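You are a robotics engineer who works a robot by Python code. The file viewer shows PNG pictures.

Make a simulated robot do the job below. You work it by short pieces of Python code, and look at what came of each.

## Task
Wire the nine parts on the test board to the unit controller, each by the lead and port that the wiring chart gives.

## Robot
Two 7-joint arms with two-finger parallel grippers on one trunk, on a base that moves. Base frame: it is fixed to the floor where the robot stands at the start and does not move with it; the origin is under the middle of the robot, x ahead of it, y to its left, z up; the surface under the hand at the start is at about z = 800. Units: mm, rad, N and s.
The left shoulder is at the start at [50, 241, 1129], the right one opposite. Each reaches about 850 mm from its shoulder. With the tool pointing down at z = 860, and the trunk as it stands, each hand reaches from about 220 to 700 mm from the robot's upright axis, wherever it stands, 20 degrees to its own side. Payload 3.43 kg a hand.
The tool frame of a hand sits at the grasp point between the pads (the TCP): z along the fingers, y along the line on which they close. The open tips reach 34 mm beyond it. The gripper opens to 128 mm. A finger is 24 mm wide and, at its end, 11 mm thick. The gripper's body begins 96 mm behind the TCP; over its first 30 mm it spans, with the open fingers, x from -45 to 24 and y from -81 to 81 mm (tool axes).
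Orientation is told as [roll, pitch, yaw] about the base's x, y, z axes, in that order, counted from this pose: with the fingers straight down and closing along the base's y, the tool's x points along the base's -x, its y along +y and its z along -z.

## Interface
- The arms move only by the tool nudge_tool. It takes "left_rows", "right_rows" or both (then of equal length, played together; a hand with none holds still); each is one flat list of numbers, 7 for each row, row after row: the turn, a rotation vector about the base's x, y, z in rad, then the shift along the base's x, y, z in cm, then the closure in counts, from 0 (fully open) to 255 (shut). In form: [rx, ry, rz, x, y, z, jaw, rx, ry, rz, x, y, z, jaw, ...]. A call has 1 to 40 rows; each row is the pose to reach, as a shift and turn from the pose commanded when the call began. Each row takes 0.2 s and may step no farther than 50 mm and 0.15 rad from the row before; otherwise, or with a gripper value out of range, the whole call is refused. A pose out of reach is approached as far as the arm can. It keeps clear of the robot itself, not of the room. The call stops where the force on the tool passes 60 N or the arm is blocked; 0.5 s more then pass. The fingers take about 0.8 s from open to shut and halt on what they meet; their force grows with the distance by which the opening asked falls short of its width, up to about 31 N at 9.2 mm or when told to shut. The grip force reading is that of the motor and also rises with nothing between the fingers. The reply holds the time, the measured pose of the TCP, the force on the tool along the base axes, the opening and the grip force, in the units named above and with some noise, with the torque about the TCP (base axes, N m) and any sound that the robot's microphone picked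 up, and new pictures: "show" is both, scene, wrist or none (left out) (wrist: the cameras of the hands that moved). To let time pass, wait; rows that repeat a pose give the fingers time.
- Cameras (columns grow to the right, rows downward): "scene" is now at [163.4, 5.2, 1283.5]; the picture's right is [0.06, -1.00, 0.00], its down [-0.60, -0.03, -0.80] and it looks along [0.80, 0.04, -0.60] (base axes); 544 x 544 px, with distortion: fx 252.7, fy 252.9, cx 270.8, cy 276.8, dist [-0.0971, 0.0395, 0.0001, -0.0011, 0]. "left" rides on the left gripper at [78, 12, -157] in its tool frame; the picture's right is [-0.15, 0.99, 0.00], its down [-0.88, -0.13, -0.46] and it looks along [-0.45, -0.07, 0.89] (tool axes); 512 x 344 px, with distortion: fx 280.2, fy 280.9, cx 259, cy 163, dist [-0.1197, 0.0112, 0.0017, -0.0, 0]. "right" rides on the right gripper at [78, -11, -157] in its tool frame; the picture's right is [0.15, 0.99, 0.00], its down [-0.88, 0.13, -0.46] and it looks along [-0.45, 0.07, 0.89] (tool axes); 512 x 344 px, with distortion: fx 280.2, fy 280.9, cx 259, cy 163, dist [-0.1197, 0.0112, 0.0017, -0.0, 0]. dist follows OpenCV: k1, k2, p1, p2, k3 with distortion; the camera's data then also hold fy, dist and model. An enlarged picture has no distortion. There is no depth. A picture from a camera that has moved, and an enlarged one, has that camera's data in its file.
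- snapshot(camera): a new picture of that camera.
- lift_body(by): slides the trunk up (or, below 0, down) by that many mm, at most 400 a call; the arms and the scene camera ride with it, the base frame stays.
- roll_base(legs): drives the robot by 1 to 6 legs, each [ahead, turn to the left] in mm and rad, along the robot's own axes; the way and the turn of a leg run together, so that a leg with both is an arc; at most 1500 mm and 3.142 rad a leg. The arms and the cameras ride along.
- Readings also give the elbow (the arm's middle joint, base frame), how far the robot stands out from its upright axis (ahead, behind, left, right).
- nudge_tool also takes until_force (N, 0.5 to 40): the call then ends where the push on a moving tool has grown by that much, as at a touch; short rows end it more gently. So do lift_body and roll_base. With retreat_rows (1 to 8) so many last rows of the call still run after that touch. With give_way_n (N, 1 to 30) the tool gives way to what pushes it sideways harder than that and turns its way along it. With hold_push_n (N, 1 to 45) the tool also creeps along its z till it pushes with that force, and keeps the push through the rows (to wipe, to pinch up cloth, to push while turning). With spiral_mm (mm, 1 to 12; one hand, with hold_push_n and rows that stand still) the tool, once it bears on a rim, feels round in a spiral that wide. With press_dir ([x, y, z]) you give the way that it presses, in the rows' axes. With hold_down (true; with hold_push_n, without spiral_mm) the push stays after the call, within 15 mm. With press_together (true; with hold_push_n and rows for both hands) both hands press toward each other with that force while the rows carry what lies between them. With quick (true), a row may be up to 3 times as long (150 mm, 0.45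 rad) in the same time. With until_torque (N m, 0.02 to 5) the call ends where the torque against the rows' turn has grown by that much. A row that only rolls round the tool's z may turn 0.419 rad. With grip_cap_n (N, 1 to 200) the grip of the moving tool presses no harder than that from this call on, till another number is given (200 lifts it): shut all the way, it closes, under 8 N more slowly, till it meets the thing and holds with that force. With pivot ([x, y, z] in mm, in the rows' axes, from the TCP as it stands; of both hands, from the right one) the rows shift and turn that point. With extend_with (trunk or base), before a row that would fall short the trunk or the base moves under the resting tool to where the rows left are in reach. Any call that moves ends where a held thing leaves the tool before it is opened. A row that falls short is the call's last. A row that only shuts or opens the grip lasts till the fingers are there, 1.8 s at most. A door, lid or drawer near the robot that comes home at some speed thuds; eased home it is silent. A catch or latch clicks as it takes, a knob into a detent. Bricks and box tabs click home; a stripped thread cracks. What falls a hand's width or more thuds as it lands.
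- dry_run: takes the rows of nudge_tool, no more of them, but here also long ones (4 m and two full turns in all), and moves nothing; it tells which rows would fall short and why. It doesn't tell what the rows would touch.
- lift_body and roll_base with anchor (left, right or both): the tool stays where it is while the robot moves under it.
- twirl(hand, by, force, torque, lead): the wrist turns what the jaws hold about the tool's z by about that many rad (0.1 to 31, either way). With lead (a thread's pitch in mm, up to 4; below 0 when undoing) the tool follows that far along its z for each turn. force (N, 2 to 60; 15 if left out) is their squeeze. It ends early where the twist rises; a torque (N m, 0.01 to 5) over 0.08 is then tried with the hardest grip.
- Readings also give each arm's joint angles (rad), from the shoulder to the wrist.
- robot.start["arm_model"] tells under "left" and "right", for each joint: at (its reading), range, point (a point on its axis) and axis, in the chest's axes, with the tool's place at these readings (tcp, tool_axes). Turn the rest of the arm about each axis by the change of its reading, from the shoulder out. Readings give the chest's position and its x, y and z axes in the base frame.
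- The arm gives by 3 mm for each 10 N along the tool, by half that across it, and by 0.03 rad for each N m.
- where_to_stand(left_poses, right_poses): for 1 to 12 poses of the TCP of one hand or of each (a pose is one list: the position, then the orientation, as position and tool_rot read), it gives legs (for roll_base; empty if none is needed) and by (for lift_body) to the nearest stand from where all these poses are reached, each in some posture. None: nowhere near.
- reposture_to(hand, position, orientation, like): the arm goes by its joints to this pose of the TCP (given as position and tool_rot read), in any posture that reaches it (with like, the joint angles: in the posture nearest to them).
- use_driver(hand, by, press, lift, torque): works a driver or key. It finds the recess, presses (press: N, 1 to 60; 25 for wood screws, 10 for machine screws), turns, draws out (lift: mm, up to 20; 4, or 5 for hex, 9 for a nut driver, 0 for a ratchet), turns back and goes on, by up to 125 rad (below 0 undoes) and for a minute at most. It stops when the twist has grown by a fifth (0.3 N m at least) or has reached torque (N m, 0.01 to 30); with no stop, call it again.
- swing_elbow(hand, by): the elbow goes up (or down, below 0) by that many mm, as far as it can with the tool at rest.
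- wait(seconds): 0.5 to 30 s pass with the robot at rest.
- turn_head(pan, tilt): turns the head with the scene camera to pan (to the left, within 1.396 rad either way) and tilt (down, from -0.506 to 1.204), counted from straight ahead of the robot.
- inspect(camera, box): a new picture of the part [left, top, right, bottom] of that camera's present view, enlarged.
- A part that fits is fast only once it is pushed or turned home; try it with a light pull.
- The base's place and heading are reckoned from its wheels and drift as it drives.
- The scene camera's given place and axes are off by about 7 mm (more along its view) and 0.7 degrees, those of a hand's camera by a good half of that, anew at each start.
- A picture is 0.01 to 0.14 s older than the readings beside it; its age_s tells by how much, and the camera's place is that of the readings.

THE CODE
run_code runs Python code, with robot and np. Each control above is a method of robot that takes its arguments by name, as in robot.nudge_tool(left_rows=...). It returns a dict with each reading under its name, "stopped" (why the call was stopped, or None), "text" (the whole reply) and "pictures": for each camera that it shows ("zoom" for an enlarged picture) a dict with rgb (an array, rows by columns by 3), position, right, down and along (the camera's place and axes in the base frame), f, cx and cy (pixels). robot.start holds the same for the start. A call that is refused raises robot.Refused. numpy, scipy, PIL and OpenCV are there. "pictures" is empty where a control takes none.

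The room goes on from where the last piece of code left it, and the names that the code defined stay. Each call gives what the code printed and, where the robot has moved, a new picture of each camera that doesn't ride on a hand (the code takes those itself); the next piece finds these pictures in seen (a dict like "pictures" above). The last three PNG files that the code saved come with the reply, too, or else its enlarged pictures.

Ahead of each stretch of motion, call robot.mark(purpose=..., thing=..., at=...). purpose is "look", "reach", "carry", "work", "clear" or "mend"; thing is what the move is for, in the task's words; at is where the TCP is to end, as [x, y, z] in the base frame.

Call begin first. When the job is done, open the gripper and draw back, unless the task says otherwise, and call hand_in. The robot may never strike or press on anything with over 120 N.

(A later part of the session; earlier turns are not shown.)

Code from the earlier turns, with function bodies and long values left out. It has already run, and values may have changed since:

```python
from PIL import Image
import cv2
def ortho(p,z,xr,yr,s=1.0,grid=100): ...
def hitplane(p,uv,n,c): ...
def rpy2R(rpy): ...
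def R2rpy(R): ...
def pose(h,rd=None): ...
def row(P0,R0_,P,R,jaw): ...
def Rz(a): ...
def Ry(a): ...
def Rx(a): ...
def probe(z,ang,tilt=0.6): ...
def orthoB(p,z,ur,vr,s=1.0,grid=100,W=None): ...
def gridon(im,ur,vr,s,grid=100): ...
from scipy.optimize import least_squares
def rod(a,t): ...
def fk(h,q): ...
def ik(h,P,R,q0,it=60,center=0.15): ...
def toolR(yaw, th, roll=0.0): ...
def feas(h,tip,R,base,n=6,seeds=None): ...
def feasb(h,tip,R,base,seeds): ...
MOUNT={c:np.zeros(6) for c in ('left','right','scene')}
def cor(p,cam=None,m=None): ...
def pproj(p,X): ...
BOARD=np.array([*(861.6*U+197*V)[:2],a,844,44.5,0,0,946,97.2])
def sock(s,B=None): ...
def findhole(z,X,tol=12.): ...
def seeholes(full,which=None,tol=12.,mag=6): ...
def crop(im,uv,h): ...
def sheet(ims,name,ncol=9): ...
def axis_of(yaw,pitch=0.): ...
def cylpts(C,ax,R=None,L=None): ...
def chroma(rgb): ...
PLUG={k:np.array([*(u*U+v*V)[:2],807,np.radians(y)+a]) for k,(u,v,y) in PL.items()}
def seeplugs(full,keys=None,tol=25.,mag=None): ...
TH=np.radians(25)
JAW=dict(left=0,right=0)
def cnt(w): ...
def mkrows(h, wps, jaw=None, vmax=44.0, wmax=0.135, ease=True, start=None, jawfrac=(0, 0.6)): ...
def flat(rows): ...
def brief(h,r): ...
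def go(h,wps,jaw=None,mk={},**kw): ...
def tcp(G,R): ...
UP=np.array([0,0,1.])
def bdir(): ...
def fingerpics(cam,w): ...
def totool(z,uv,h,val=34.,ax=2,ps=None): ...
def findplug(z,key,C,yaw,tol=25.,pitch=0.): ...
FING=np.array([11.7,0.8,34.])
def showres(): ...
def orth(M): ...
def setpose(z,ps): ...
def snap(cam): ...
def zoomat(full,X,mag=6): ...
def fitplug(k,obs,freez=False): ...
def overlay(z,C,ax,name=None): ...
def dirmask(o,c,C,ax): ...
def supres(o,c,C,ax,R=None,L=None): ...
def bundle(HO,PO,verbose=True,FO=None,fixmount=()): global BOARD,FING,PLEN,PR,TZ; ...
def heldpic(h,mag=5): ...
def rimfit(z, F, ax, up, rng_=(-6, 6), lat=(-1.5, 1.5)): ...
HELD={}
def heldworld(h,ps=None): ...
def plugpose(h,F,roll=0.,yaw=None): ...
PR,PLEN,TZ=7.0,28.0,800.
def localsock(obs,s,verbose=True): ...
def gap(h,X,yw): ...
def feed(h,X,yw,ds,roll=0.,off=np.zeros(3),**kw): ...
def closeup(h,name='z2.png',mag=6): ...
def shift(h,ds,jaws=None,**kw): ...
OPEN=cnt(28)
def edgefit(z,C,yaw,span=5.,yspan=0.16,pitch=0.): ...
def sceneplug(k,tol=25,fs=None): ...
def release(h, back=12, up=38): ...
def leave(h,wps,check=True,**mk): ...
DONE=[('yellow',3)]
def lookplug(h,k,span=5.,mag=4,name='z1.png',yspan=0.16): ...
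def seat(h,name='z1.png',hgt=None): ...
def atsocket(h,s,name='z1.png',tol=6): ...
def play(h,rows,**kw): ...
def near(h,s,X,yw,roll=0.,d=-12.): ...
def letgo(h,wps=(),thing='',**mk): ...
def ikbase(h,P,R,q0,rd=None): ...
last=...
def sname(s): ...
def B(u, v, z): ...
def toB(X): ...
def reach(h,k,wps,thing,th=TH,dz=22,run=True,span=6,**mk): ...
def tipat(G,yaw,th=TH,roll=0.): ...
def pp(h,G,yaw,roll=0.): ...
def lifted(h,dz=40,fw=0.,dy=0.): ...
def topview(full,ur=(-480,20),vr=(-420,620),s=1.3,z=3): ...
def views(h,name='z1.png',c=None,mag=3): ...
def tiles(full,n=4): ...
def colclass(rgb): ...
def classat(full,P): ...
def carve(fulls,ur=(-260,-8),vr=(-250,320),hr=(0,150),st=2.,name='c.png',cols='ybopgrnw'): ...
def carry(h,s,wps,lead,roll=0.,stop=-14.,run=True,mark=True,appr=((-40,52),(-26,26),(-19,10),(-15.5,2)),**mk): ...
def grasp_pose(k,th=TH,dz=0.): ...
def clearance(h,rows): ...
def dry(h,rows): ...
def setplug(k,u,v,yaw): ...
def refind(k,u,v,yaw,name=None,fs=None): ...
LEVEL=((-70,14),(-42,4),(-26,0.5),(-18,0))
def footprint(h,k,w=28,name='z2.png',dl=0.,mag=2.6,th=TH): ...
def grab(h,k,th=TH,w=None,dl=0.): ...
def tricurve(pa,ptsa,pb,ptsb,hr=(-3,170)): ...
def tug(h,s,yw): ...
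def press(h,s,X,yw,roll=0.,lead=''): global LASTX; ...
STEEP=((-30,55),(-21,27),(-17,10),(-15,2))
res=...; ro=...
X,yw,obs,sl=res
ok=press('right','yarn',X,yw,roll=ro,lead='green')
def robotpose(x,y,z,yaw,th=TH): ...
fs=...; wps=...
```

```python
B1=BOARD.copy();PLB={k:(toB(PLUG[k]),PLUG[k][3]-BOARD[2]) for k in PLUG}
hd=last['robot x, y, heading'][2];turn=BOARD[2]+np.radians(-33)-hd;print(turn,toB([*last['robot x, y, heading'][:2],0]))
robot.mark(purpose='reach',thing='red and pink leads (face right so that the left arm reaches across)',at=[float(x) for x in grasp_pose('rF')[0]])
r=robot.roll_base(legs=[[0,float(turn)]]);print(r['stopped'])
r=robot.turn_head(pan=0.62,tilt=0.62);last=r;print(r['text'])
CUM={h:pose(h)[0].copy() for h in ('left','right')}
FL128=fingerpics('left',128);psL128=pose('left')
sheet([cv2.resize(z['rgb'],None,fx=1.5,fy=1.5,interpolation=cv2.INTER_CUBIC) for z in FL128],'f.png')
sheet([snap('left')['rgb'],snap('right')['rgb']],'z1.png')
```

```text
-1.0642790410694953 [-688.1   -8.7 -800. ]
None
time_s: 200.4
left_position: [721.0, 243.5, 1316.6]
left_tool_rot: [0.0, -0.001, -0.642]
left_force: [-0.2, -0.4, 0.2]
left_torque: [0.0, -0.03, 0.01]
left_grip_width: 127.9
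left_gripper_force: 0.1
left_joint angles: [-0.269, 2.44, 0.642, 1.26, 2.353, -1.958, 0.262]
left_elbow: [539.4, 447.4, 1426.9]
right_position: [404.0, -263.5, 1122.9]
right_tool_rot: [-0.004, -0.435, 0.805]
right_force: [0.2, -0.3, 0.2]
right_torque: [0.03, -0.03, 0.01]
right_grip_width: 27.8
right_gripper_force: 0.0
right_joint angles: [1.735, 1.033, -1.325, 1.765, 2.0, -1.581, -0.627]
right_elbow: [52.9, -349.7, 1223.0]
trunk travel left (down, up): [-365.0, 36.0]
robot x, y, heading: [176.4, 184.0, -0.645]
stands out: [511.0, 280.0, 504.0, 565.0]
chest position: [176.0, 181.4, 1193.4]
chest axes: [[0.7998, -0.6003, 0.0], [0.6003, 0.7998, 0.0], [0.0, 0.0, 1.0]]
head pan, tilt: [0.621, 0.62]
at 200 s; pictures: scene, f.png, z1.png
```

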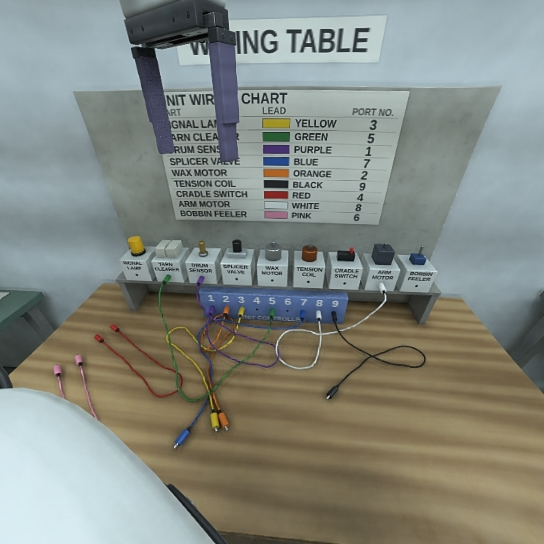

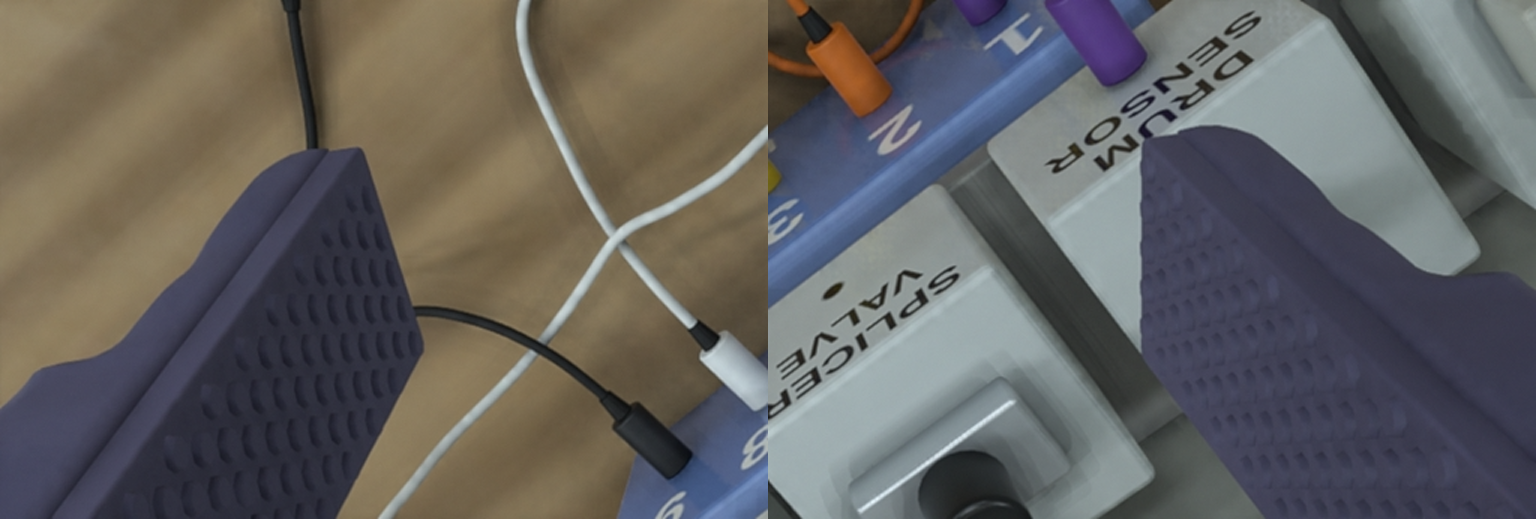

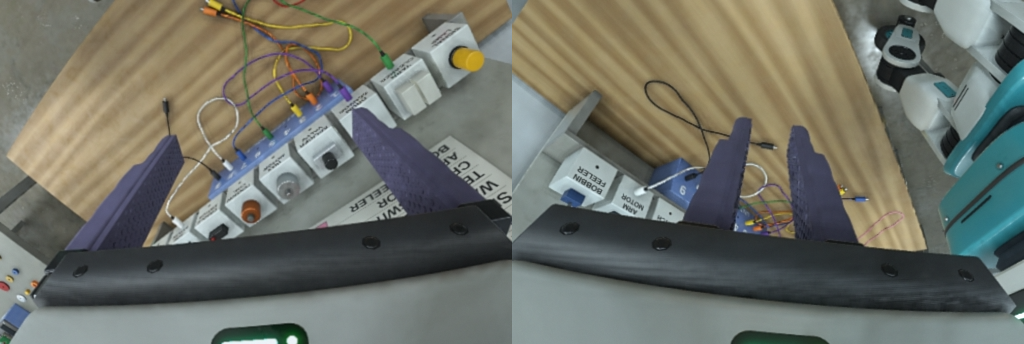

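```python
FREE=[4,6,'lamp','splicer','wax','tension','cradle','bobbin']
FOL=[(FL128[0],(238.4,98.4),psL128,1,-1,127.9),(FL128[0],(281.7,234.4),psL128,-1,-1,127.9),(FL128[1],(249.7,91.7),psL128,1,1,127.9),(FL128[1],(248.4,234.4),psL128,-1,1,127.9)]
for z,uv,ps,sx,sy,w in FOL: print(totool(z,uv,'left',34,2,ps))
fs=snap('scene');fl=snap('left');fr=snap('right')
H2=[]
for f in (fs,fl,fr):
    o=seeholes(f,FREE,tol=14);H2+=o;print(f['cam'],[(x['s'],round(float(x['d']),1)) for x in o])
sheet([o['crop'] for o in H2],'h.png')
M0={c:MOUNT[c].copy() for c in MOUNT}
def bundle2(HO,PO=(),FO=(),free=('left',),old=()):
    global BOARD
    keys=sorted({o['k'] for o in PO});cams=list(free)+['scene'];views=sorted({tuple(o['z']['position']) for o in list(HO)+list(PO) if o['z']['cam']!='scene'})
    x0=np.r_[BOARD[:3],np.concatenate([MOUNT[c] for c in cams]),np.zeros(3*len(views)),np.concatenate([PLUG[k][[0,1,3]] for k in keys]) if keys else []];n0=3+6*len(cams);n1=n0+3*len(views)
    def res(x,split=False):
        Bd=BOARD.copy();Bd[:3]=x[:3];M=dict(MOUNT);M.update({c:x[3+6*i:9+6*i] for i,c in enumerate(cams)});out=[];o1=[];o3=[]
        def cam(z,off=True):
            c=cor(z,m=M[z['cam']]);key=tuple(z['position'])
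            if off and key in views: i=n0+3*views.index(key);c['position']=c['position']+x[i:i+3]
            return c
        for o in HO:
            c=cam(o['z']);X=sock(o['s'],Bd);e=(pproj(c,X)[0]-o['uv'])*((X-c['position'])@c['along'])/c['f'];o1.append(e);out.append(e/0.25)
        for o in PO:
            i=n1+3*keys.index(o['k']);out.append(supres(o,cam(o['z']),np.array([x[i],x[i+1],TZ+PR]),axis_of(x[i+2]),6.7,27.8)/1.5)
        for z,uv,(P,R),sx,sy,w in FO:
            c=cam(z,False);X=P+R@np.array([sx*FING[0],sy*(w/2+FING[1]),FING[2]]);e=(pproj(c,X)[0]-uv)*((X-c['position'])@c['along'])/c['f'];o3.append(e);out.append(e/0.2)
        out.append(x[n0:n1]/0.9)
        for c in cams: out.append((M[c]-M0[c])/np.array([1.5,1.5,1.5,.003,.003,.003]) if c=='scene' else M[c]/np.array([3,3,4,.006,.006,.006]))
        if split: return o1,o3
        return np.concatenate(out)
    sc=np.r_[1,1,.002,np.tile([1,1,1,.002,.002,.002],len(cams)),np.ones(3*len(views)),np.tile([1,1,.03],len(keys))]
    s=least_squares(res,x0,x_scale=sc,max_nfev=8);s=least_squares(res,s.x,x_scale=sc,loss='soft_l1',f_scale=1.5,max_nfev=10);x=s.x;sd=np.sqrt(np.diag(np.linalg.inv(s.jac.T@s.jac)))
    old_=BOARD.copy();BOARD=BOARD.copy();BOARD[:3]=x[:3]
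    for i,c in enumerate(cams): MOUNT[c]=x[3+6*i:9+6*i].copy()
    for j,k in enumerate(keys): PLUG[k]=np.array([x[n1+3*j],x[n1+1+3*j],TZ+PR,x[n1+2+3*j]])
    o1,o3=res(x,True)
    with np.printoptions(precision=3):
        for i,c in enumerate(cams): print(c,MOUNT[c][:3],np.degrees(MOUNT[c][3:]),'sd',sd[3+6*i:6+6*i])
        print('board',BOARD[:3],'change',BOARD[:3]-old_[:3],'sd',sd[:3],'hole rms %.2f'%np.sqrt(np.mean(np.square(o1))),'finger',np.abs(o3).max() if o3 else '','view offsets',x[n0:n1])
bundle2(H2,FO=FOL)
def replug():
    for k,(b,y) in PLB.items(): PLUG[k]=np.r_[B(*b),BOARD[2]+y]
replug()
sheet([refind(k,*toB(PLUG[k])[:2],np.degrees(PLUG[k][3]-BOARD[2]),fs=fs) for k in ('rF','rN','nF','nN')],'z1.png')
print([(k,PLB[k][0]) for k in ('rF','rN','nF','nN')])
```

```text
[ 12.1 -65.8  34. ]
[-11.9 -65.7  34. ]
[12.5 65.  34. ]
[-10.7  64.9  34. ]
scene [(4, 3.6), (6, 3.6), ('lamp', 4.5), ('splicer', 3.6), ('wax', 3.6), ('tension', 3.7), ('cradle', 4.0), ('bobbin', 4.8)]
left [(4, 4.3), (6, 4.4), ('lamp', 5.2), ('splicer', 4.3), ('wax', 4.2), ('tension', 4.4), ('cradle', 4.7)]
right [(4, 2.8), ('cradle', 2.8), ('bobbin', 3.6)]
left [-3.319  1.166 -0.484] [-0.471 -0.354  0.184] sd [0.406 0.387 0.323]
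scene [1.828 3.416 2.238] [-0.072 -0.931 -0.254] sd [0.934 1.092 0.928]
board [864.121 130.781  -0.082] change [-1.138 -3.937 -0.006] sd [1.137 0.748 0.001] hole rms 0.12 finger 0.5513228765894507 view offsets [ 2.583 -0.056  0.047 -1.429  0.097  0.095]
rF [-73.1 461.6   7. ] 61.1 score 1.64
rN [-115.2  484.9    7. ] 61.6 score 1.64
nF [-189.   493.7    7. ] 44.9 score 1.32
nN [-223.1  527.9    7. ] 45.1 score 1.38
[('rF', array([-73. , 462. ,   7.3])), ('rN', array([-115. ,  485.3,    7.3])), ('nF', array([-188.7,  493.8,    7.3])), ('nN', array([-222.6,  528.1,    7.3]))]
at 200 s; pictures: h.png, z1.png
```

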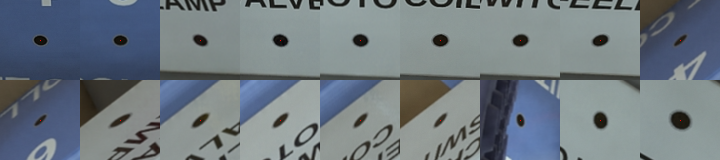

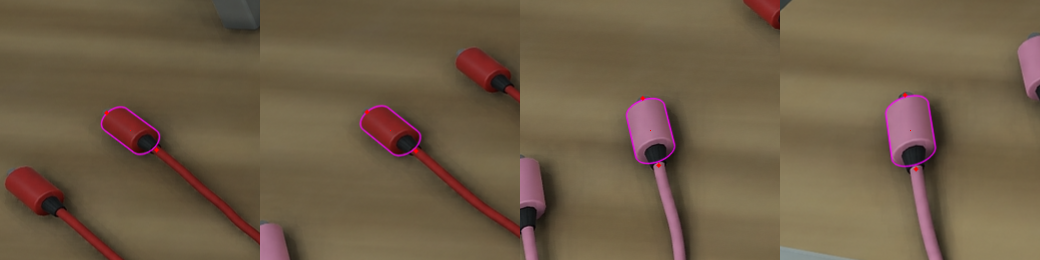

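```python
JAW['left']=0
wps=[tipat(B(-175,340,330),0.35,th=0.25),tipat(B(-115,455,150),0.95)]
_=reach('left','rF',wps,'red lead, first plug',span=5)
if _ is not None:
    FL28=fingerpics('left',28);psL28=pose('left');wL28=last['left_grip_width']
    sheet([cv2.resize(z['rgb'],None,fx=1.5,fy=1.5,interpolation=cv2.INTER_CUBIC) for z in FL28],'f.png')
```

```text
19 every row is in reach | hand body to board 26 mm
t 204.4 stopped None left [819.7, 586.2, 856.2] [-0.001, -0.434, 0.981] F [0.7, -0.1, -0.2] w 28.3 gf 0.1 q [0.68, 1.76, -1.26, 1.61, 1.21, -1.02, 1.74] elb [530.4, 605.3, 1230.4] zc 1193.3
  >> left joints allow a turn about the tool's z of: [4.712, -1.222]
   measured - summed command [-0.8  2.3 -1.7]
rF moved along 0.3 side -0.6 yaw -0.006 score 1.99 [829.8 596.8 807. ] 56.0
at 204 s; pictures: scene, z1.png, f.png
```

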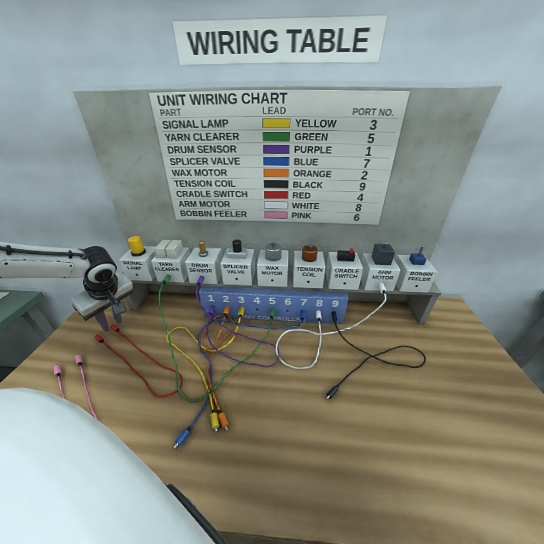

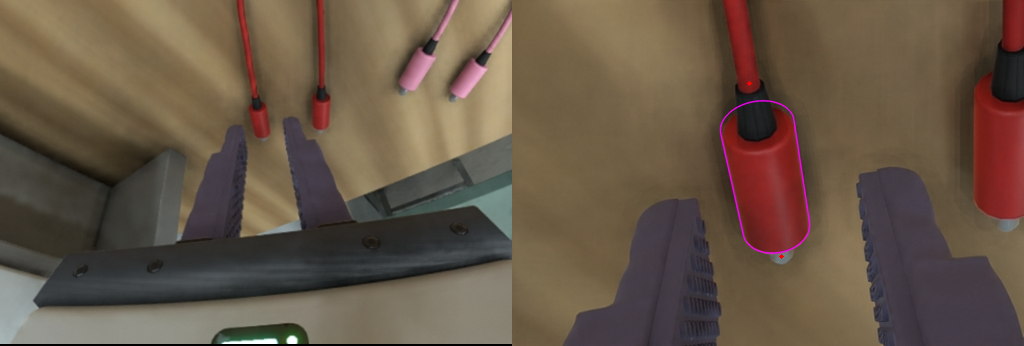

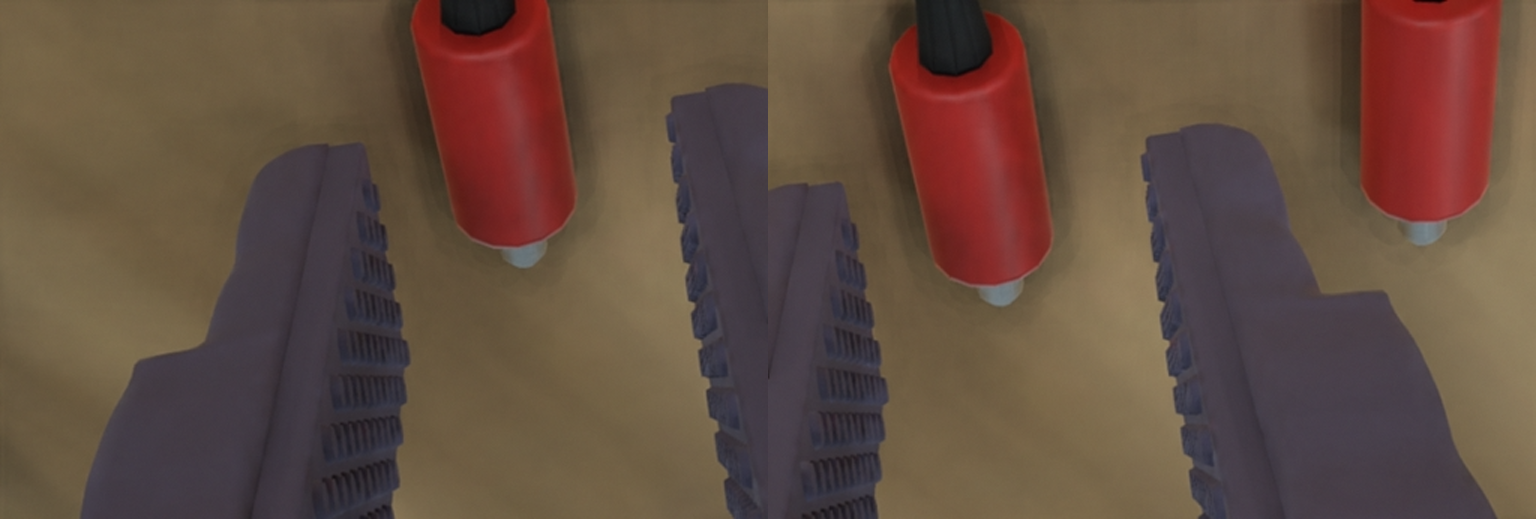

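```python
FOL+=[(FL28[0],(241.7,95),psL28,1,-1,wL28),(FL28[0],(447.7,63.7),psL28,1,1,wL28),(FL28[1],(49.7,121),psL28,1,-1,wL28),(FL28[1],(252.4,91),psL28,1,1,wL28)]
bundle2(H2,FO=FOL)
_=lookplug('left','rF',3)
r=grab('left','rF');ok=seat('left');Image.fromarray(HELD['left']['im']).save('z1.png')
if ok:
    wps=[lifted('left',45,0,0.),pp('left',B(-150,440,200),0.9),pp('left',B(-195,270,270),0.55),pp('left',B(-135,90,225),0.15),pp('left',B(-55,45,145),0.0)]
    res=carry('left',4,wps,'red',appr=STEEP,vmax=40)
```

```text
left [-3.553  1.19  -0.516] [-0.469 -0.321  0.18 ] sd [0.361 0.357 0.332]
scene [1.832 3.405 2.264] [-0.071 -0.938 -0.26 ] sd [0.931 1.092 0.931]
board [864.155 130.861  -0.082] change [0.035 0.08  0.   ] sd [1.141 0.738 0.001] hole rms 0.12 finger 0.5471733711794268 view offsets [ 2.59  -0.013  0.081 -1.46   0.054  0.027]
rF moved along 0.0 side -0.1 yaw 0.000 score 1.98 [829.9 596.7 807. ] 56.0
t 206.8 stopped None left [824.1, 581.9, 836.6] [0.006, -0.44, 0.978] F [-0.3, -0.2, 0.4] w 12.3 gf 30.7 q [0.66, 1.72, -1.27, 1.58, 1.17, -1.0, 1.77] elb [537.8, 594.9, 1222.0] zc 1193.3
  >> left joints allow a turn about the tool's z of: [4.712, -1.222]
   measured - summed command [ 2.1  0.4 -1. ]
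front face 15.7 mm ahead of tip centre, lateral 0.25, score 0.86, axis 1.2 above tip centre (reading 1.2)
26 every row is in reach | hand body to board 22 mm
t 212.1 stopped None left [822.1, 178.2, 876.6] [-0.005, -0.44, -0.083] F [0.9, 0.0, 0.7] w 12.5 gf 31.6 q [-1.02, 2.36, 0.41, 1.82, 1.23, -0.74, 1.72] elb [649.0, 392.7, 1295.8] zc 1195.6
  >> left joints allow a turn about the tool's z of: [4.712, -1.396]
   measured - summed command [0.5 0.3 0.3]
[(4, 1.3), (6, 1.5)]
socket shift u,v,z 1.84 0.54 0.10 yaw -0.0019  n=2 rms 0.06
front face rel. socket: along -17.44 side -1.08 up 1.20 | axis yaw -0.001 pitch -0.000
slip of rim: along 0.1 side -0.25 score 0.84
at 212 s; pictures: scene, z1.png
```

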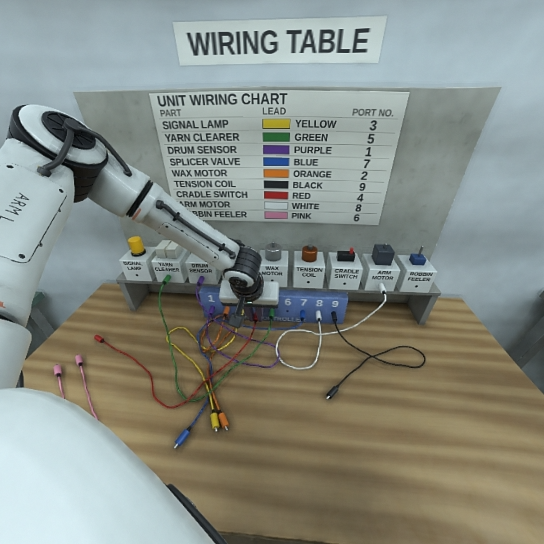

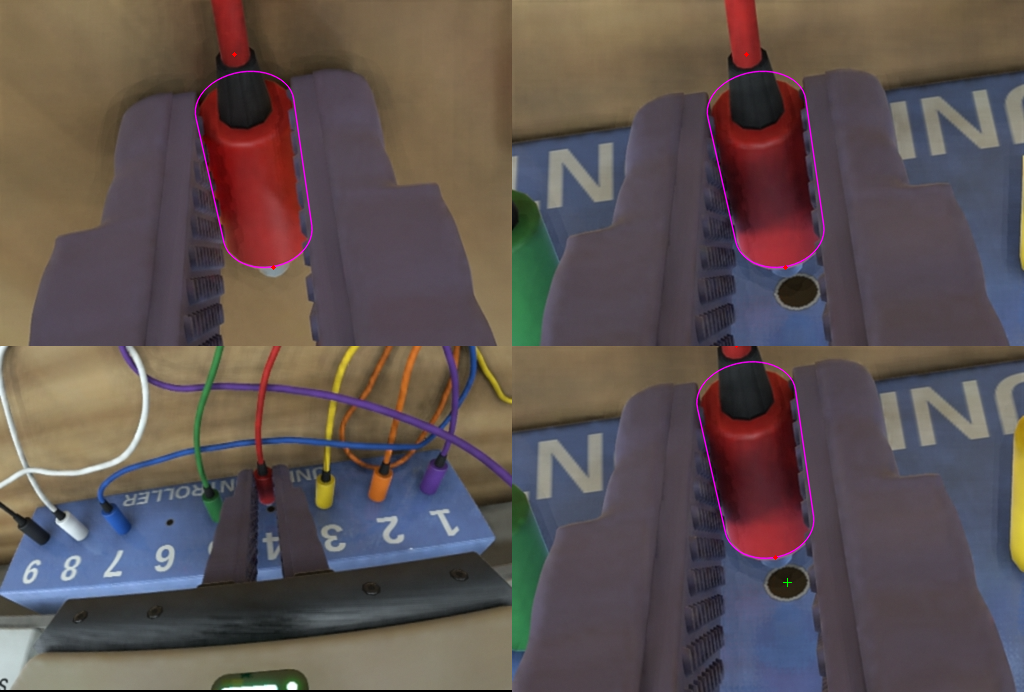

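```python
X,yw,obs,sl=res
H2+=obs
ok=press('left',4,X,yw,lead='red')
if ok:
    DONE.append(('red',4));FREE.remove(4)
    r=letgo('left',[tipat(B(-62,48,175),0.08)],'red lead, plug in port 4')
    fs=snap('scene');Image.fromarray(topview(fs,vr=(-520,600))).save('o.png')
    sheet([refind('rN',-115,485,61,fs=fs)],'z1.png')
    o=seeholes(snap('left'),FREE);H2+=o;print([x['s'] for x in o]);bundle2(H2,FO=FOL)
```

```text
front face rel. socket: along -17.44 side -1.08 up 1.20 | axis yaw -0.001 pitch -0.000
t 215.6 stopped None left [838.3, 176.2, 875.9] [0.0, -0.427, -0.083] F [-9.9, -1.4, 2.0] w 12.3 gf 31.6 q [-1.05, 2.38, 0.42, 1.74, 1.31, -0.72, 1.62] elb [650.4, 386.3, 1293.0] zc 1194.8
  >> left joints allow a turn about the tool's z of: [4.712, -1.396]
  >> heard: snap
   measured - summed command [-6.2 -0.7  0.8]
front face rel. socket: along -1.52 side -1.52 up 0.11 | axis yaw 0.001 pitch -0.013
t 216.5 stopped None left [838.0, 176.2, 875.6] [0.0, -0.442, -0.082] F [1.3, -3.3, -0.5] w 12.3 gf 30.4 q [-1.04, 2.37, 0.42, 1.75, 1.27, -0.72, 1.66] elb [650.4, 386.3, 1293.0] zc 1194.7
  >> left joints allow a turn about the tool's z of: [4.712, -1.396]
   measured - summed command [ 1.1 -1.3  0.5]
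front face rel. socket: along -1.37 side -1.51 up 0.26 | axis yaw 0.002 pitch 0.002
pushed 9.7 N, pull 2.2 N (last 1.6), depth -1.37
7 every row is in reach | hand body to board 24 mm
t 218.3 stopped None left [789.3, 186.0, 1004.6] [-0.001, -0.431, -0.002] F [0.5, 0.3, 0.1] w 28.2 gf 0.0 q [-0.63, 2.3, 0.42, 1.99, 1.52, -1.01, 1.58] elb [608.3, 440.7, 1357.1] zc 1194.7
  >> left joints allow a turn about the tool's z of: [4.538, -1.396]
   measured - summed command [-1.6  0.9 -0.7]
rN [-115.5  484.6    7. ] 66.1 score 1.65
[6, 'tension', 'cradle']
left [-3.595  1.237 -0.592] [-0.459 -0.308  0.158] sd [0.326 0.301 0.312]
scene [1.749 3.206 2.784] [-0.055 -0.951 -0.271] sd [0.874 1.048 0.58 ]
board [864.828 131.074  -0.082] change [0.673 0.213 0.   ] sd [0.654 0.515 0.001] hole rms 0.11 finger 0.5796084657489161 view offsets [ 3.172  0.118  0.159  0.134  0.046  0.681 -0.781  0.123 -0.015 -0.794 -0.275 -0.338]
at 218 s; pictures: scene, z2.png, o.png, z1.png
```

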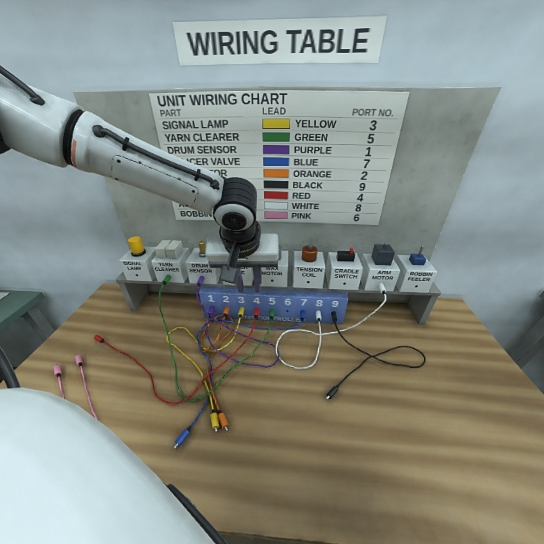

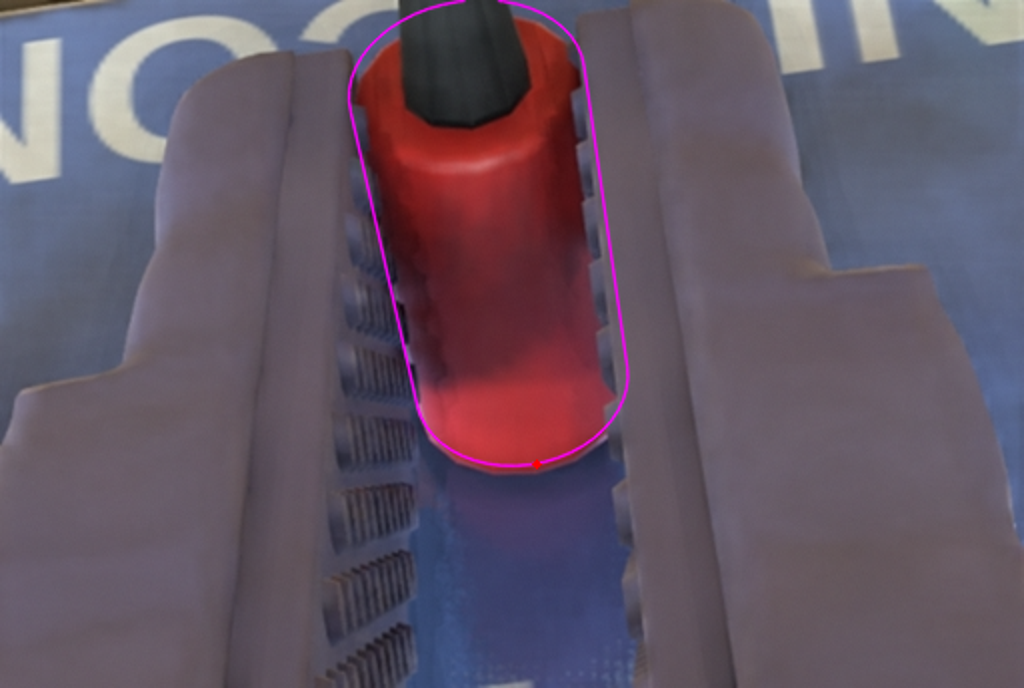

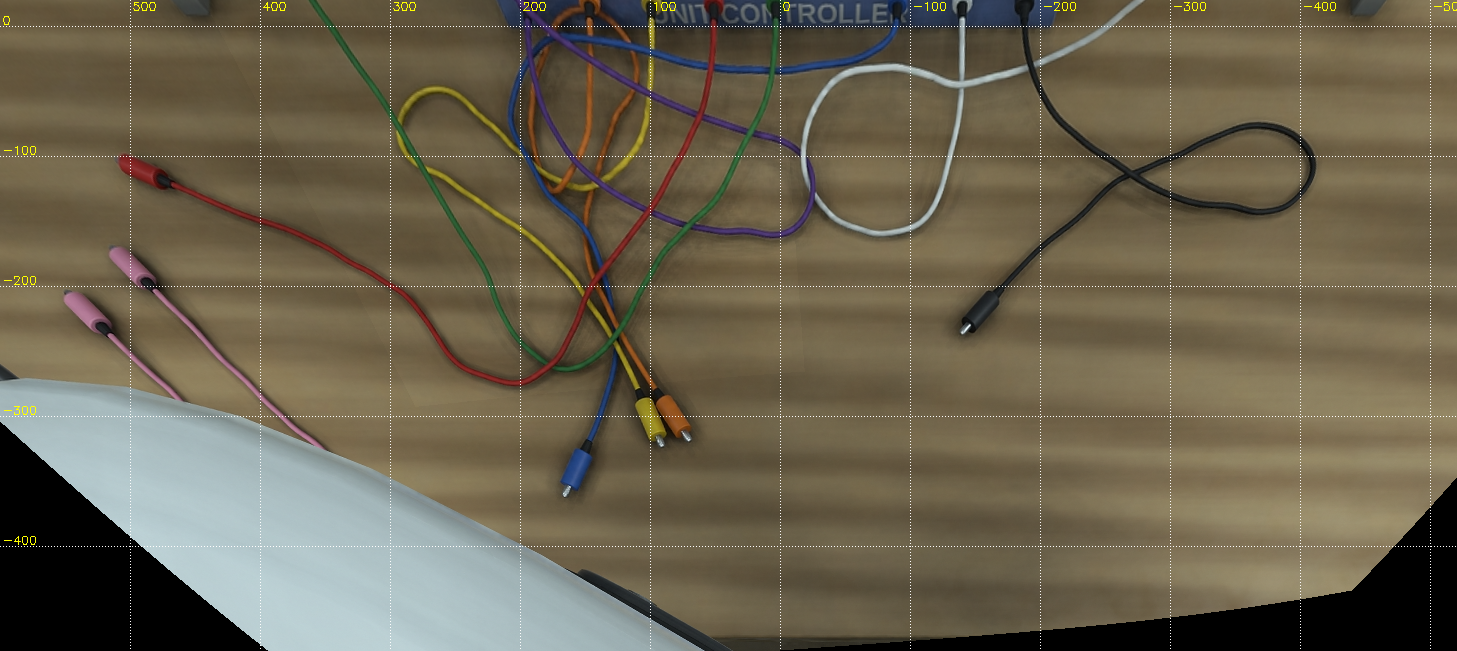

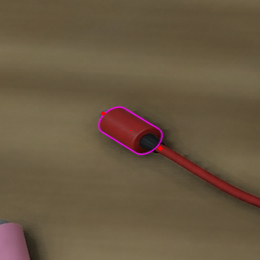

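```python
replug()
wps=[tipat(B(-130,230,230),0.35),tipat(B(-180,450,170),0.7)]
_=reach('left','nF',wps,'pink lead, first plug',span=5)
```

```text
18 every row is in reach | hand body to board 161 mm
t 222.1 stopped None left [705.7, 627.5, 858.2] [-0.002, -0.438, 0.707] F [1.0, -0.4, 0.3] w 28.2 gf 0.0 q [0.81, 2.13, -1.67, 1.98, 0.99, -0.65, 1.68] elb [439.8, 628.9, 1292.3] zc 1194.9
  >> left joints allow a turn about the tool's z of: [6.283, -2.094]
   measured - summed command [-1.  -0.2 -0.4]
nF moved along -1.0 side -1.1 yaw 0.000 score 1.47 [717.  637.1 807. ] 40.3
at 222 s; pictures: scene, z1.png
```

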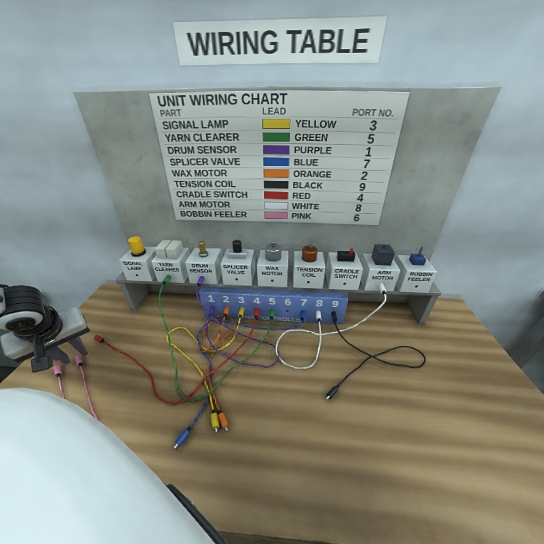

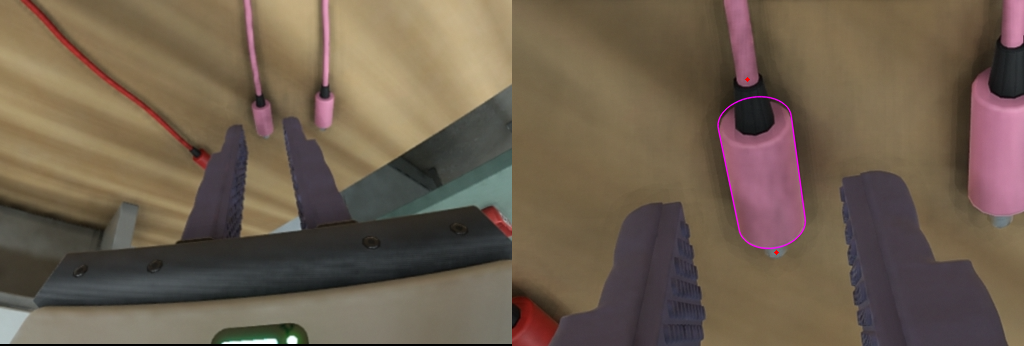

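```python
r=grab('left','nF');ok=seat('left');Image.fromarray(HELD['left']['im']).save('z1.png')
if ok:
    wps=[lifted('left',50,0,0.),pp('left',B(-165,450,200),0.7),pp('left',B(-165,260,275),0.4),pp('left',B(-125,30,220),0.1),pp('left',B(-55,-43,145),0.0)]
    res=carry('left',6,wps,'pink',appr=STEEP,vmax=40)
```

```text
t 224.5 stopped None left [703.0, 627.9, 835.9] [0.0, -0.439, 0.698] F [-0.3, 1.2, 2.7] w 12.3 gf 30.5 q [0.83, 2.08, -1.74, 1.96, 0.9, -0.62, 1.75] elb [451.0, 629.2, 1281.0] zc 1195.7
  >> left joints allow a turn about the tool's z of: [6.283, -2.094]
   measured - summed command [-3.1  0.7 -0.4]
front face 16.9 mm ahead of tip centre, lateral 0.00, score 0.53, axis 1.8 above tip centre (reading 1.9)
27 every row is in reach | hand body to board 41 mm
t 231.1 stopped None left [818.3, 91.9, 874.1] [0.001, -0.439, -0.081] F [-0.2, 0.1, 0.2] w 12.3 gf 31.1 q [1.1, 0.82, -1.25, 1.64, 0.83, -1.46, 1.36] elb [654.2, 389.4, 1098.7] zc 1192.8
  >> left joints allow a turn about the tool's z of: [4.538, -2.793]
   measured - summed command [-0.8  1.7 -1. ]
[]
numpy/_core/fromnumeric.py:3860: RuntimeWarning: Mean of empty slice.
  return _methods._mean(a, axis=axis, dtype=dtype,
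numpy/_core/_methods.py:144: RuntimeWarning: invalid value encountered in scalar divide
  ret = ret.dtype.type(ret / rcount)
socket shift u,v,z 0.00 0.00 0.00 yaw 0.0000  n=0 rms nan
front face rel. socket: along -11.83 side 1.24 up -0.61 | axis yaw 0.001 pitch 0.000
slip of rim: along -0.1 side 0.00 score 1.22
at 231 s; pictures: scene, z1.png
```

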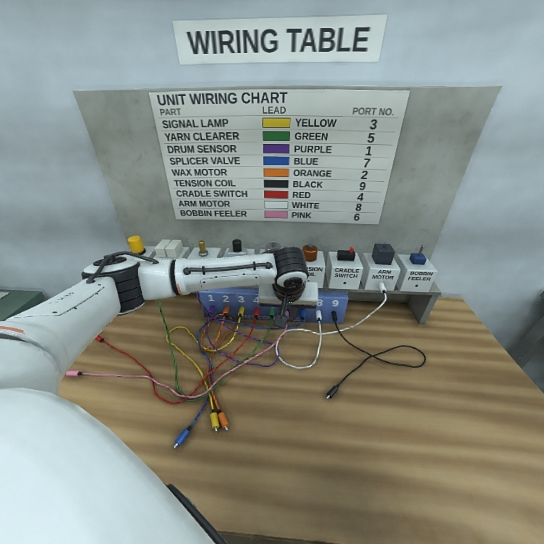

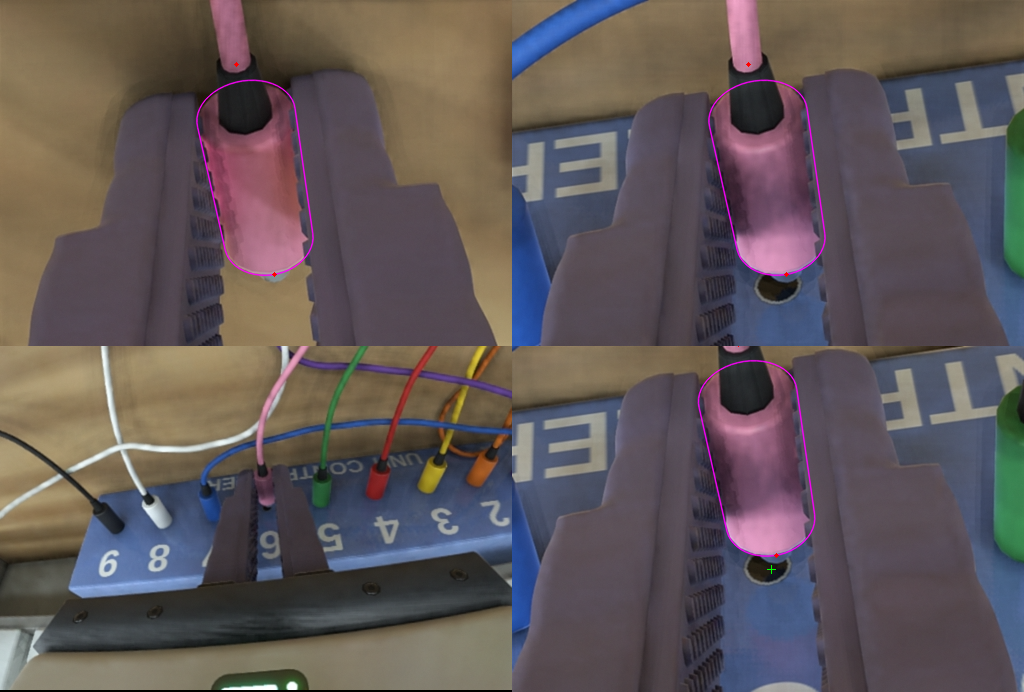

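```python
fr=snap('left');F,ax=heldworld('left');z2=zoomat(fr,F,5)
X,yw=localsock([dict(s=6,z=z2,uv=np.array([768-512.,566.7-346]))],6)
ok=press('left',6,X,yw,lead='pink')
if ok:
    DONE.append(('pink',6));FREE.remove(6)
    r=letgo('left',[tipat(B(-62,-38,175),0.08)],'pink lead, plug in port 6')
    fs=snap('scene');Image.fromarray(topview(fs,vr=(-520,600))).save('o.png')
    fl=snap('left');o=seeholes(fl,FREE);H2+=o;print([x['s'] for x in o]);bundle2(H2,FO=FOL)
    Image.fromarray(fl['rgb']).resize((1024,688),Image.BICUBIC).save('l.png')
```

```text
socket shift u,v,z -0.69 -0.37 -0.09 yaw 0.0000  n=1 rms 0.01
front face rel. socket: along -11.14 side 1.61 up -0.51 | axis yaw 0.001 pitch 0.000
t 233.6 stopped None left [831.2, 88.2, 876.2] [0.007, -0.428, -0.08] F [-8.3, 2.8, 1.2] w 12.3 gf 31.3 q [1.12, 0.8, -1.24, 1.57, 0.84, -1.45, 1.32] elb [652.7, 387.3, 1097.8] zc 1192.8
  >> left joints allow a turn about the tool's z of: [4.538, -2.793]
  >> heard: snap
   measured - summed command [-4.4  0.9  0.6]
front face rel. socket: along 1.70 side -0.76 up 1.25 | axis yaw 0.005 pitch -0.011
t 234.5 stopped None left [828.7, 88.0, 875.7] [0.002, -0.447, -0.075] F [3.5, 2.2, 1.0] w 12.3 gf 31.1 q [1.11, 0.8, -1.24, 1.59, 0.82, -1.45, 1.34] elb [652.9, 386.6, 1099.2] zc 1192.5
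  >> left joints allow a turn about the tool's z of: [4.538, -2.793]
   measured - summed command [0.  0.1 0.1]
front face rel. socket: along -0.22 side -1.20 up 1.34 | axis yaw 0.007 pitch 0.008
pushed 8.5 N, pull 2.5 N (last 3.3), depth -0.22
7 every row is in reach | hand body to board 27 mm
t 236.3 stopped None left [784.1, 98.4, 1006.6] [-0.002, -0.431, -0.007] F [0.7, 1.0, 0.6] w 28.4 gf 0.1 q [1.3, 0.84, -1.13, 1.81, 1.01, -1.81, 1.44] elb [662.7, 388.6, 1143.0] zc 1192.6
  >> left joints allow a turn about the tool's z of: [4.538, -1.745]
   measured - summed command [-1.5  0.2  0.9]
['splicer', 'cradle']
left [-3.574  1.206 -0.554] [-0.466 -0.316  0.186] sd [0.324 0.299 0.304]
scene [1.805 3.278 2.598] [-0.061 -0.934 -0.257] sd [0.869 1.046 0.538]
board [864.586 130.824  -0.082] change [-0.242 -0.25  -0.   ] sd [0.59  0.493 0.001] hole rms 0.11 finger 0.5465021210511728 view offsets [ 3.013 -0.039  0.072  0.655  0.962 -0.128 -0.105 -0.2    0.737 -1.037 -0.032 -0.004 -1.012 -0.513 -0.326]
at 236 s; pictures: scene, z2.png, o.png, l.png
```

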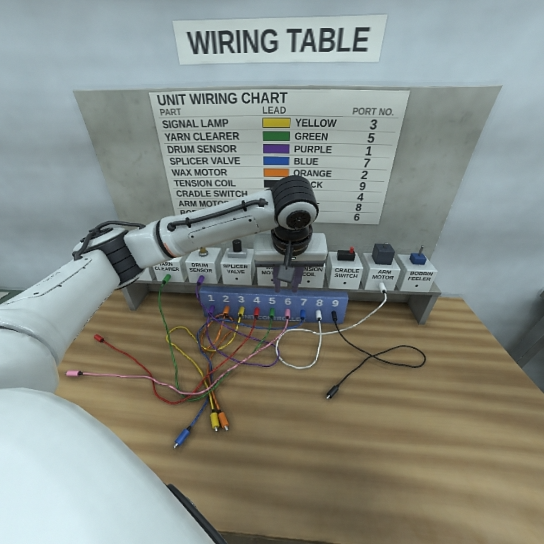

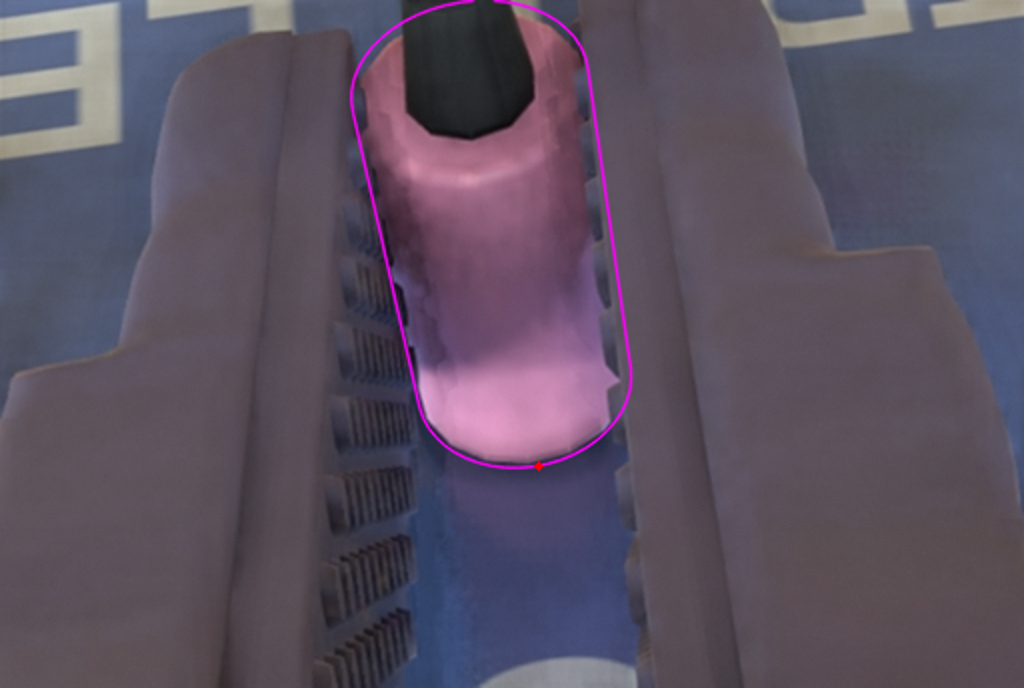

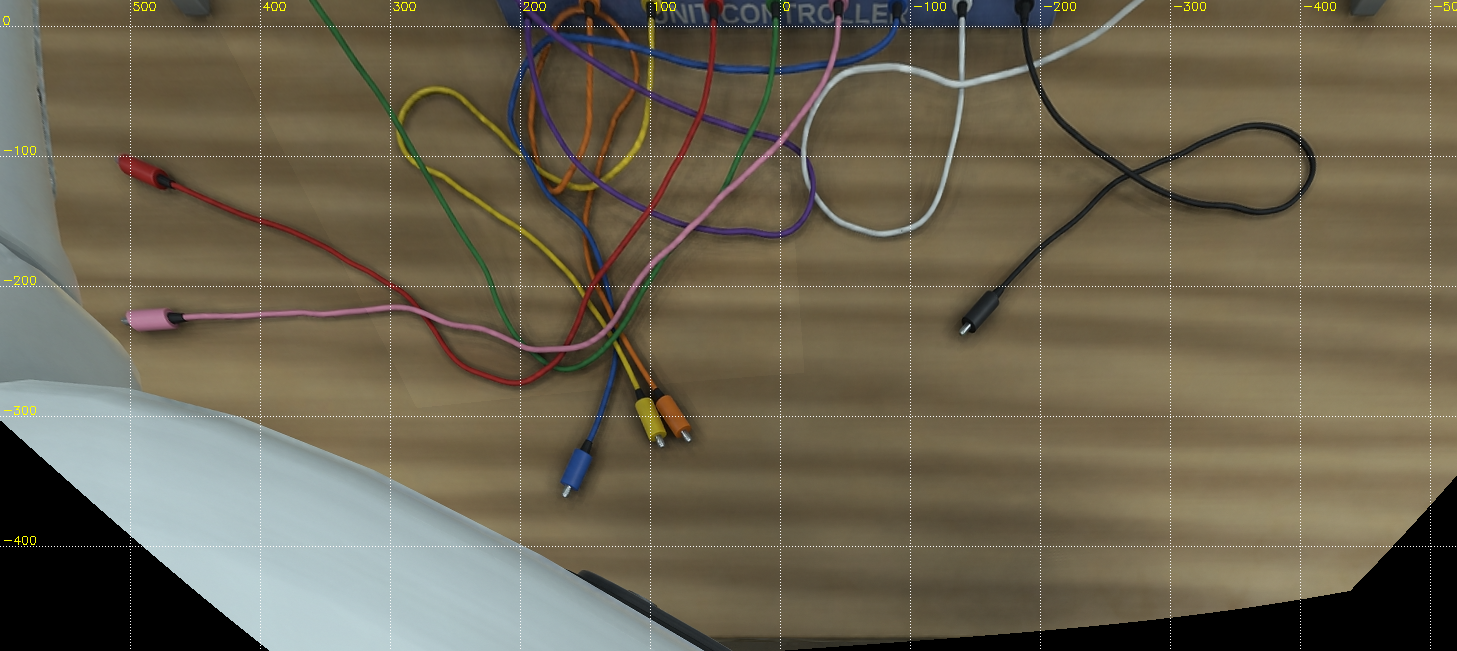

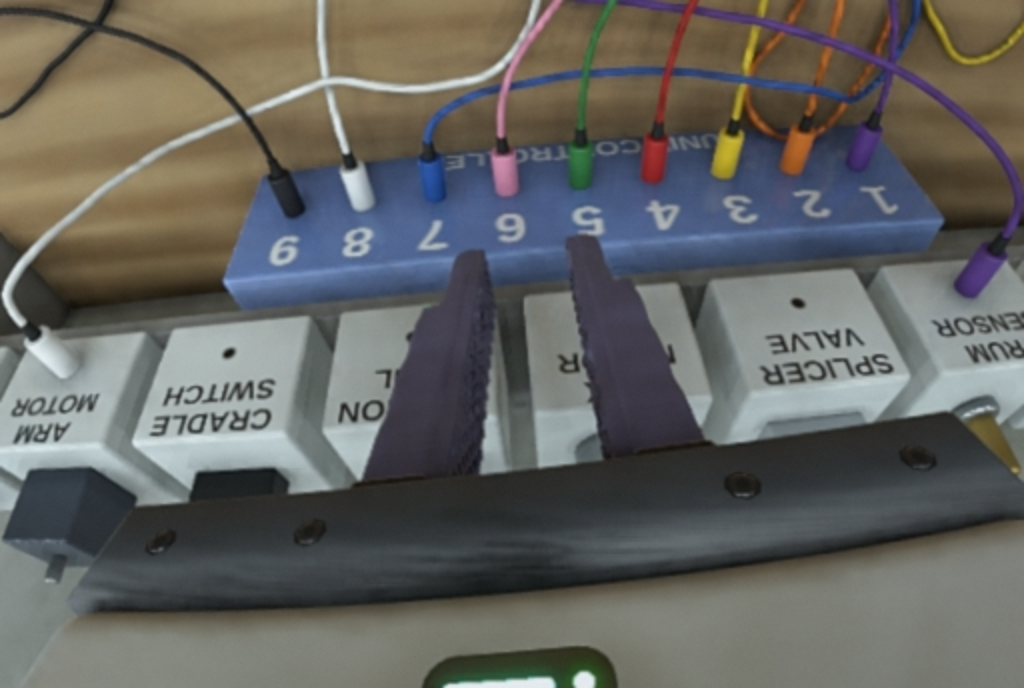

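```python
sheet([refind('kF',-221,-153,138,fs=fs),refind('nN',-228,478,92,fs=fs)],'z1.png')
wps=[tipat(B(-150,-70,200),-1.0),tipat(B(-215,-115,190),-2.2),tipat(B(-230,-148,130),-3.4)]
_=reach('left','kF',wps,'black lead, second plug',run=False)
P0,Rn=pose('left');print(dry('left',[row(P0,Rn,*w,OPEN) for w in wps+[grasp_pose('kF',dz=22),grasp_pose('kF')]]))
q=np.array(last['left_joint angles'])
for w in wps+[grasp_pose('kF',dz=22),grasp_pose('kF')]:
    q,e,mg,pts=ikbase('left',*w,q);print(q.round(2).tolist(),round(e,1),mg.min().round(2))
```

```text
kF [-222.6 -152.6    7. ] 138.0 score 1.10
nN [-228.   478.2    7. ] 94.1 score 1.31
34 left hand would fall short: row 25, 26, 27, 28, 29, 30, 31, 32, 33, 34 (row 25: joint 3, 7 at its end (1 is at the shoulder); short by 3.0 mm and 1.344 rad; another posture of the arm reaches the last pose; with extend_with the robot looks for a place from which the rows are in reach) | hand body to board 51 mm
left hand would fall short: row 3, 4, 5 (row 3: joint 3, 7 at its end (1 is at the shoulder); short by 17.0 mm and 1.1 rad; another posture of the arm reaches the last pose; with extend_with the robot looks for a place from which the rows are in reach) | hand body to board 53 mm
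[1.54, 1.12, -1.36, 2.08, 1.43, -1.36, 0.52] 0.0 0.44
[1.5, 0.93, -1.34, 1.75, 1.87, -1.45, -0.81] 0.0 0.56
[1.55, 0.42, -1.6, 1.17, 1.96, -1.74, -2.06] 0.0 0.27
[1.38, 0.2, -1.65, 0.9, 1.72, -1.74, -2.6] 0.0 0.26
[1.34, 0.18, -1.64, 0.85, 1.68, -1.72, -2.63] 0.0 0.29
at 236 s; pictures: scene, z1.png
```

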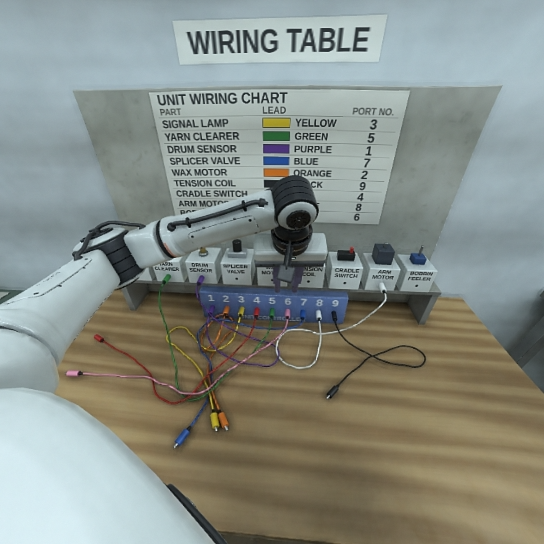

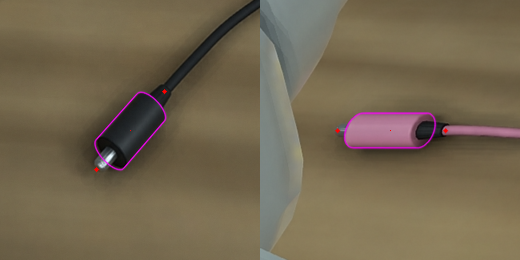

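```python
def unwrap(rows):
    out=[];prev=np.zeros(3)
    for r_ in rows:
        v=np.array(r_[:3],float);n=np.linalg.norm(v)
        if n>1e-6:
            c=[v,v-2*np.pi*v/n];v=min(c,key=lambda x:np.linalg.norm(x-prev))
        out.append(list(v)+list(r_[3:]));prev=v
    return out
Ph,Rg=grasp_pose('kF',dz=22)
rows=mkrows('left',wps+[(Ph+16*UP,Rg),(Ph,Rg)],OPEN);ru=unwrap(rows)
print([round(float(np.linalg.norm(r_[:3])),2) for r_ in ru])
print(dry('left',ru))
for n in (16,20,22,24): print(n,dry('left',ru[:n])[:170])
```

```text
[0.07, 0.2, 0.34, 0.47, 0.6, 0.74, 0.87, 1.01, 1.14, 1.27, 1.41, 1.54, 1.68, 1.81, 1.94, 2.08, 2.21, 2.35, 2.48, 2.62, 2.75, 2.88, 3.02, 3.15, 3.29, 3.42, 3.55, 3.69, 3.82, 3.95, 3.95]
every row is in reach | hand body to board 52 mm
16 every row is in reach | hand body to board 173 mm
20 every row is in reach | hand body to board 137 mm
22 every row is in reach | hand body to board 127 mm
24 every row is in reach | hand body to board 71 mm
at 236 s; pictures: scene
```

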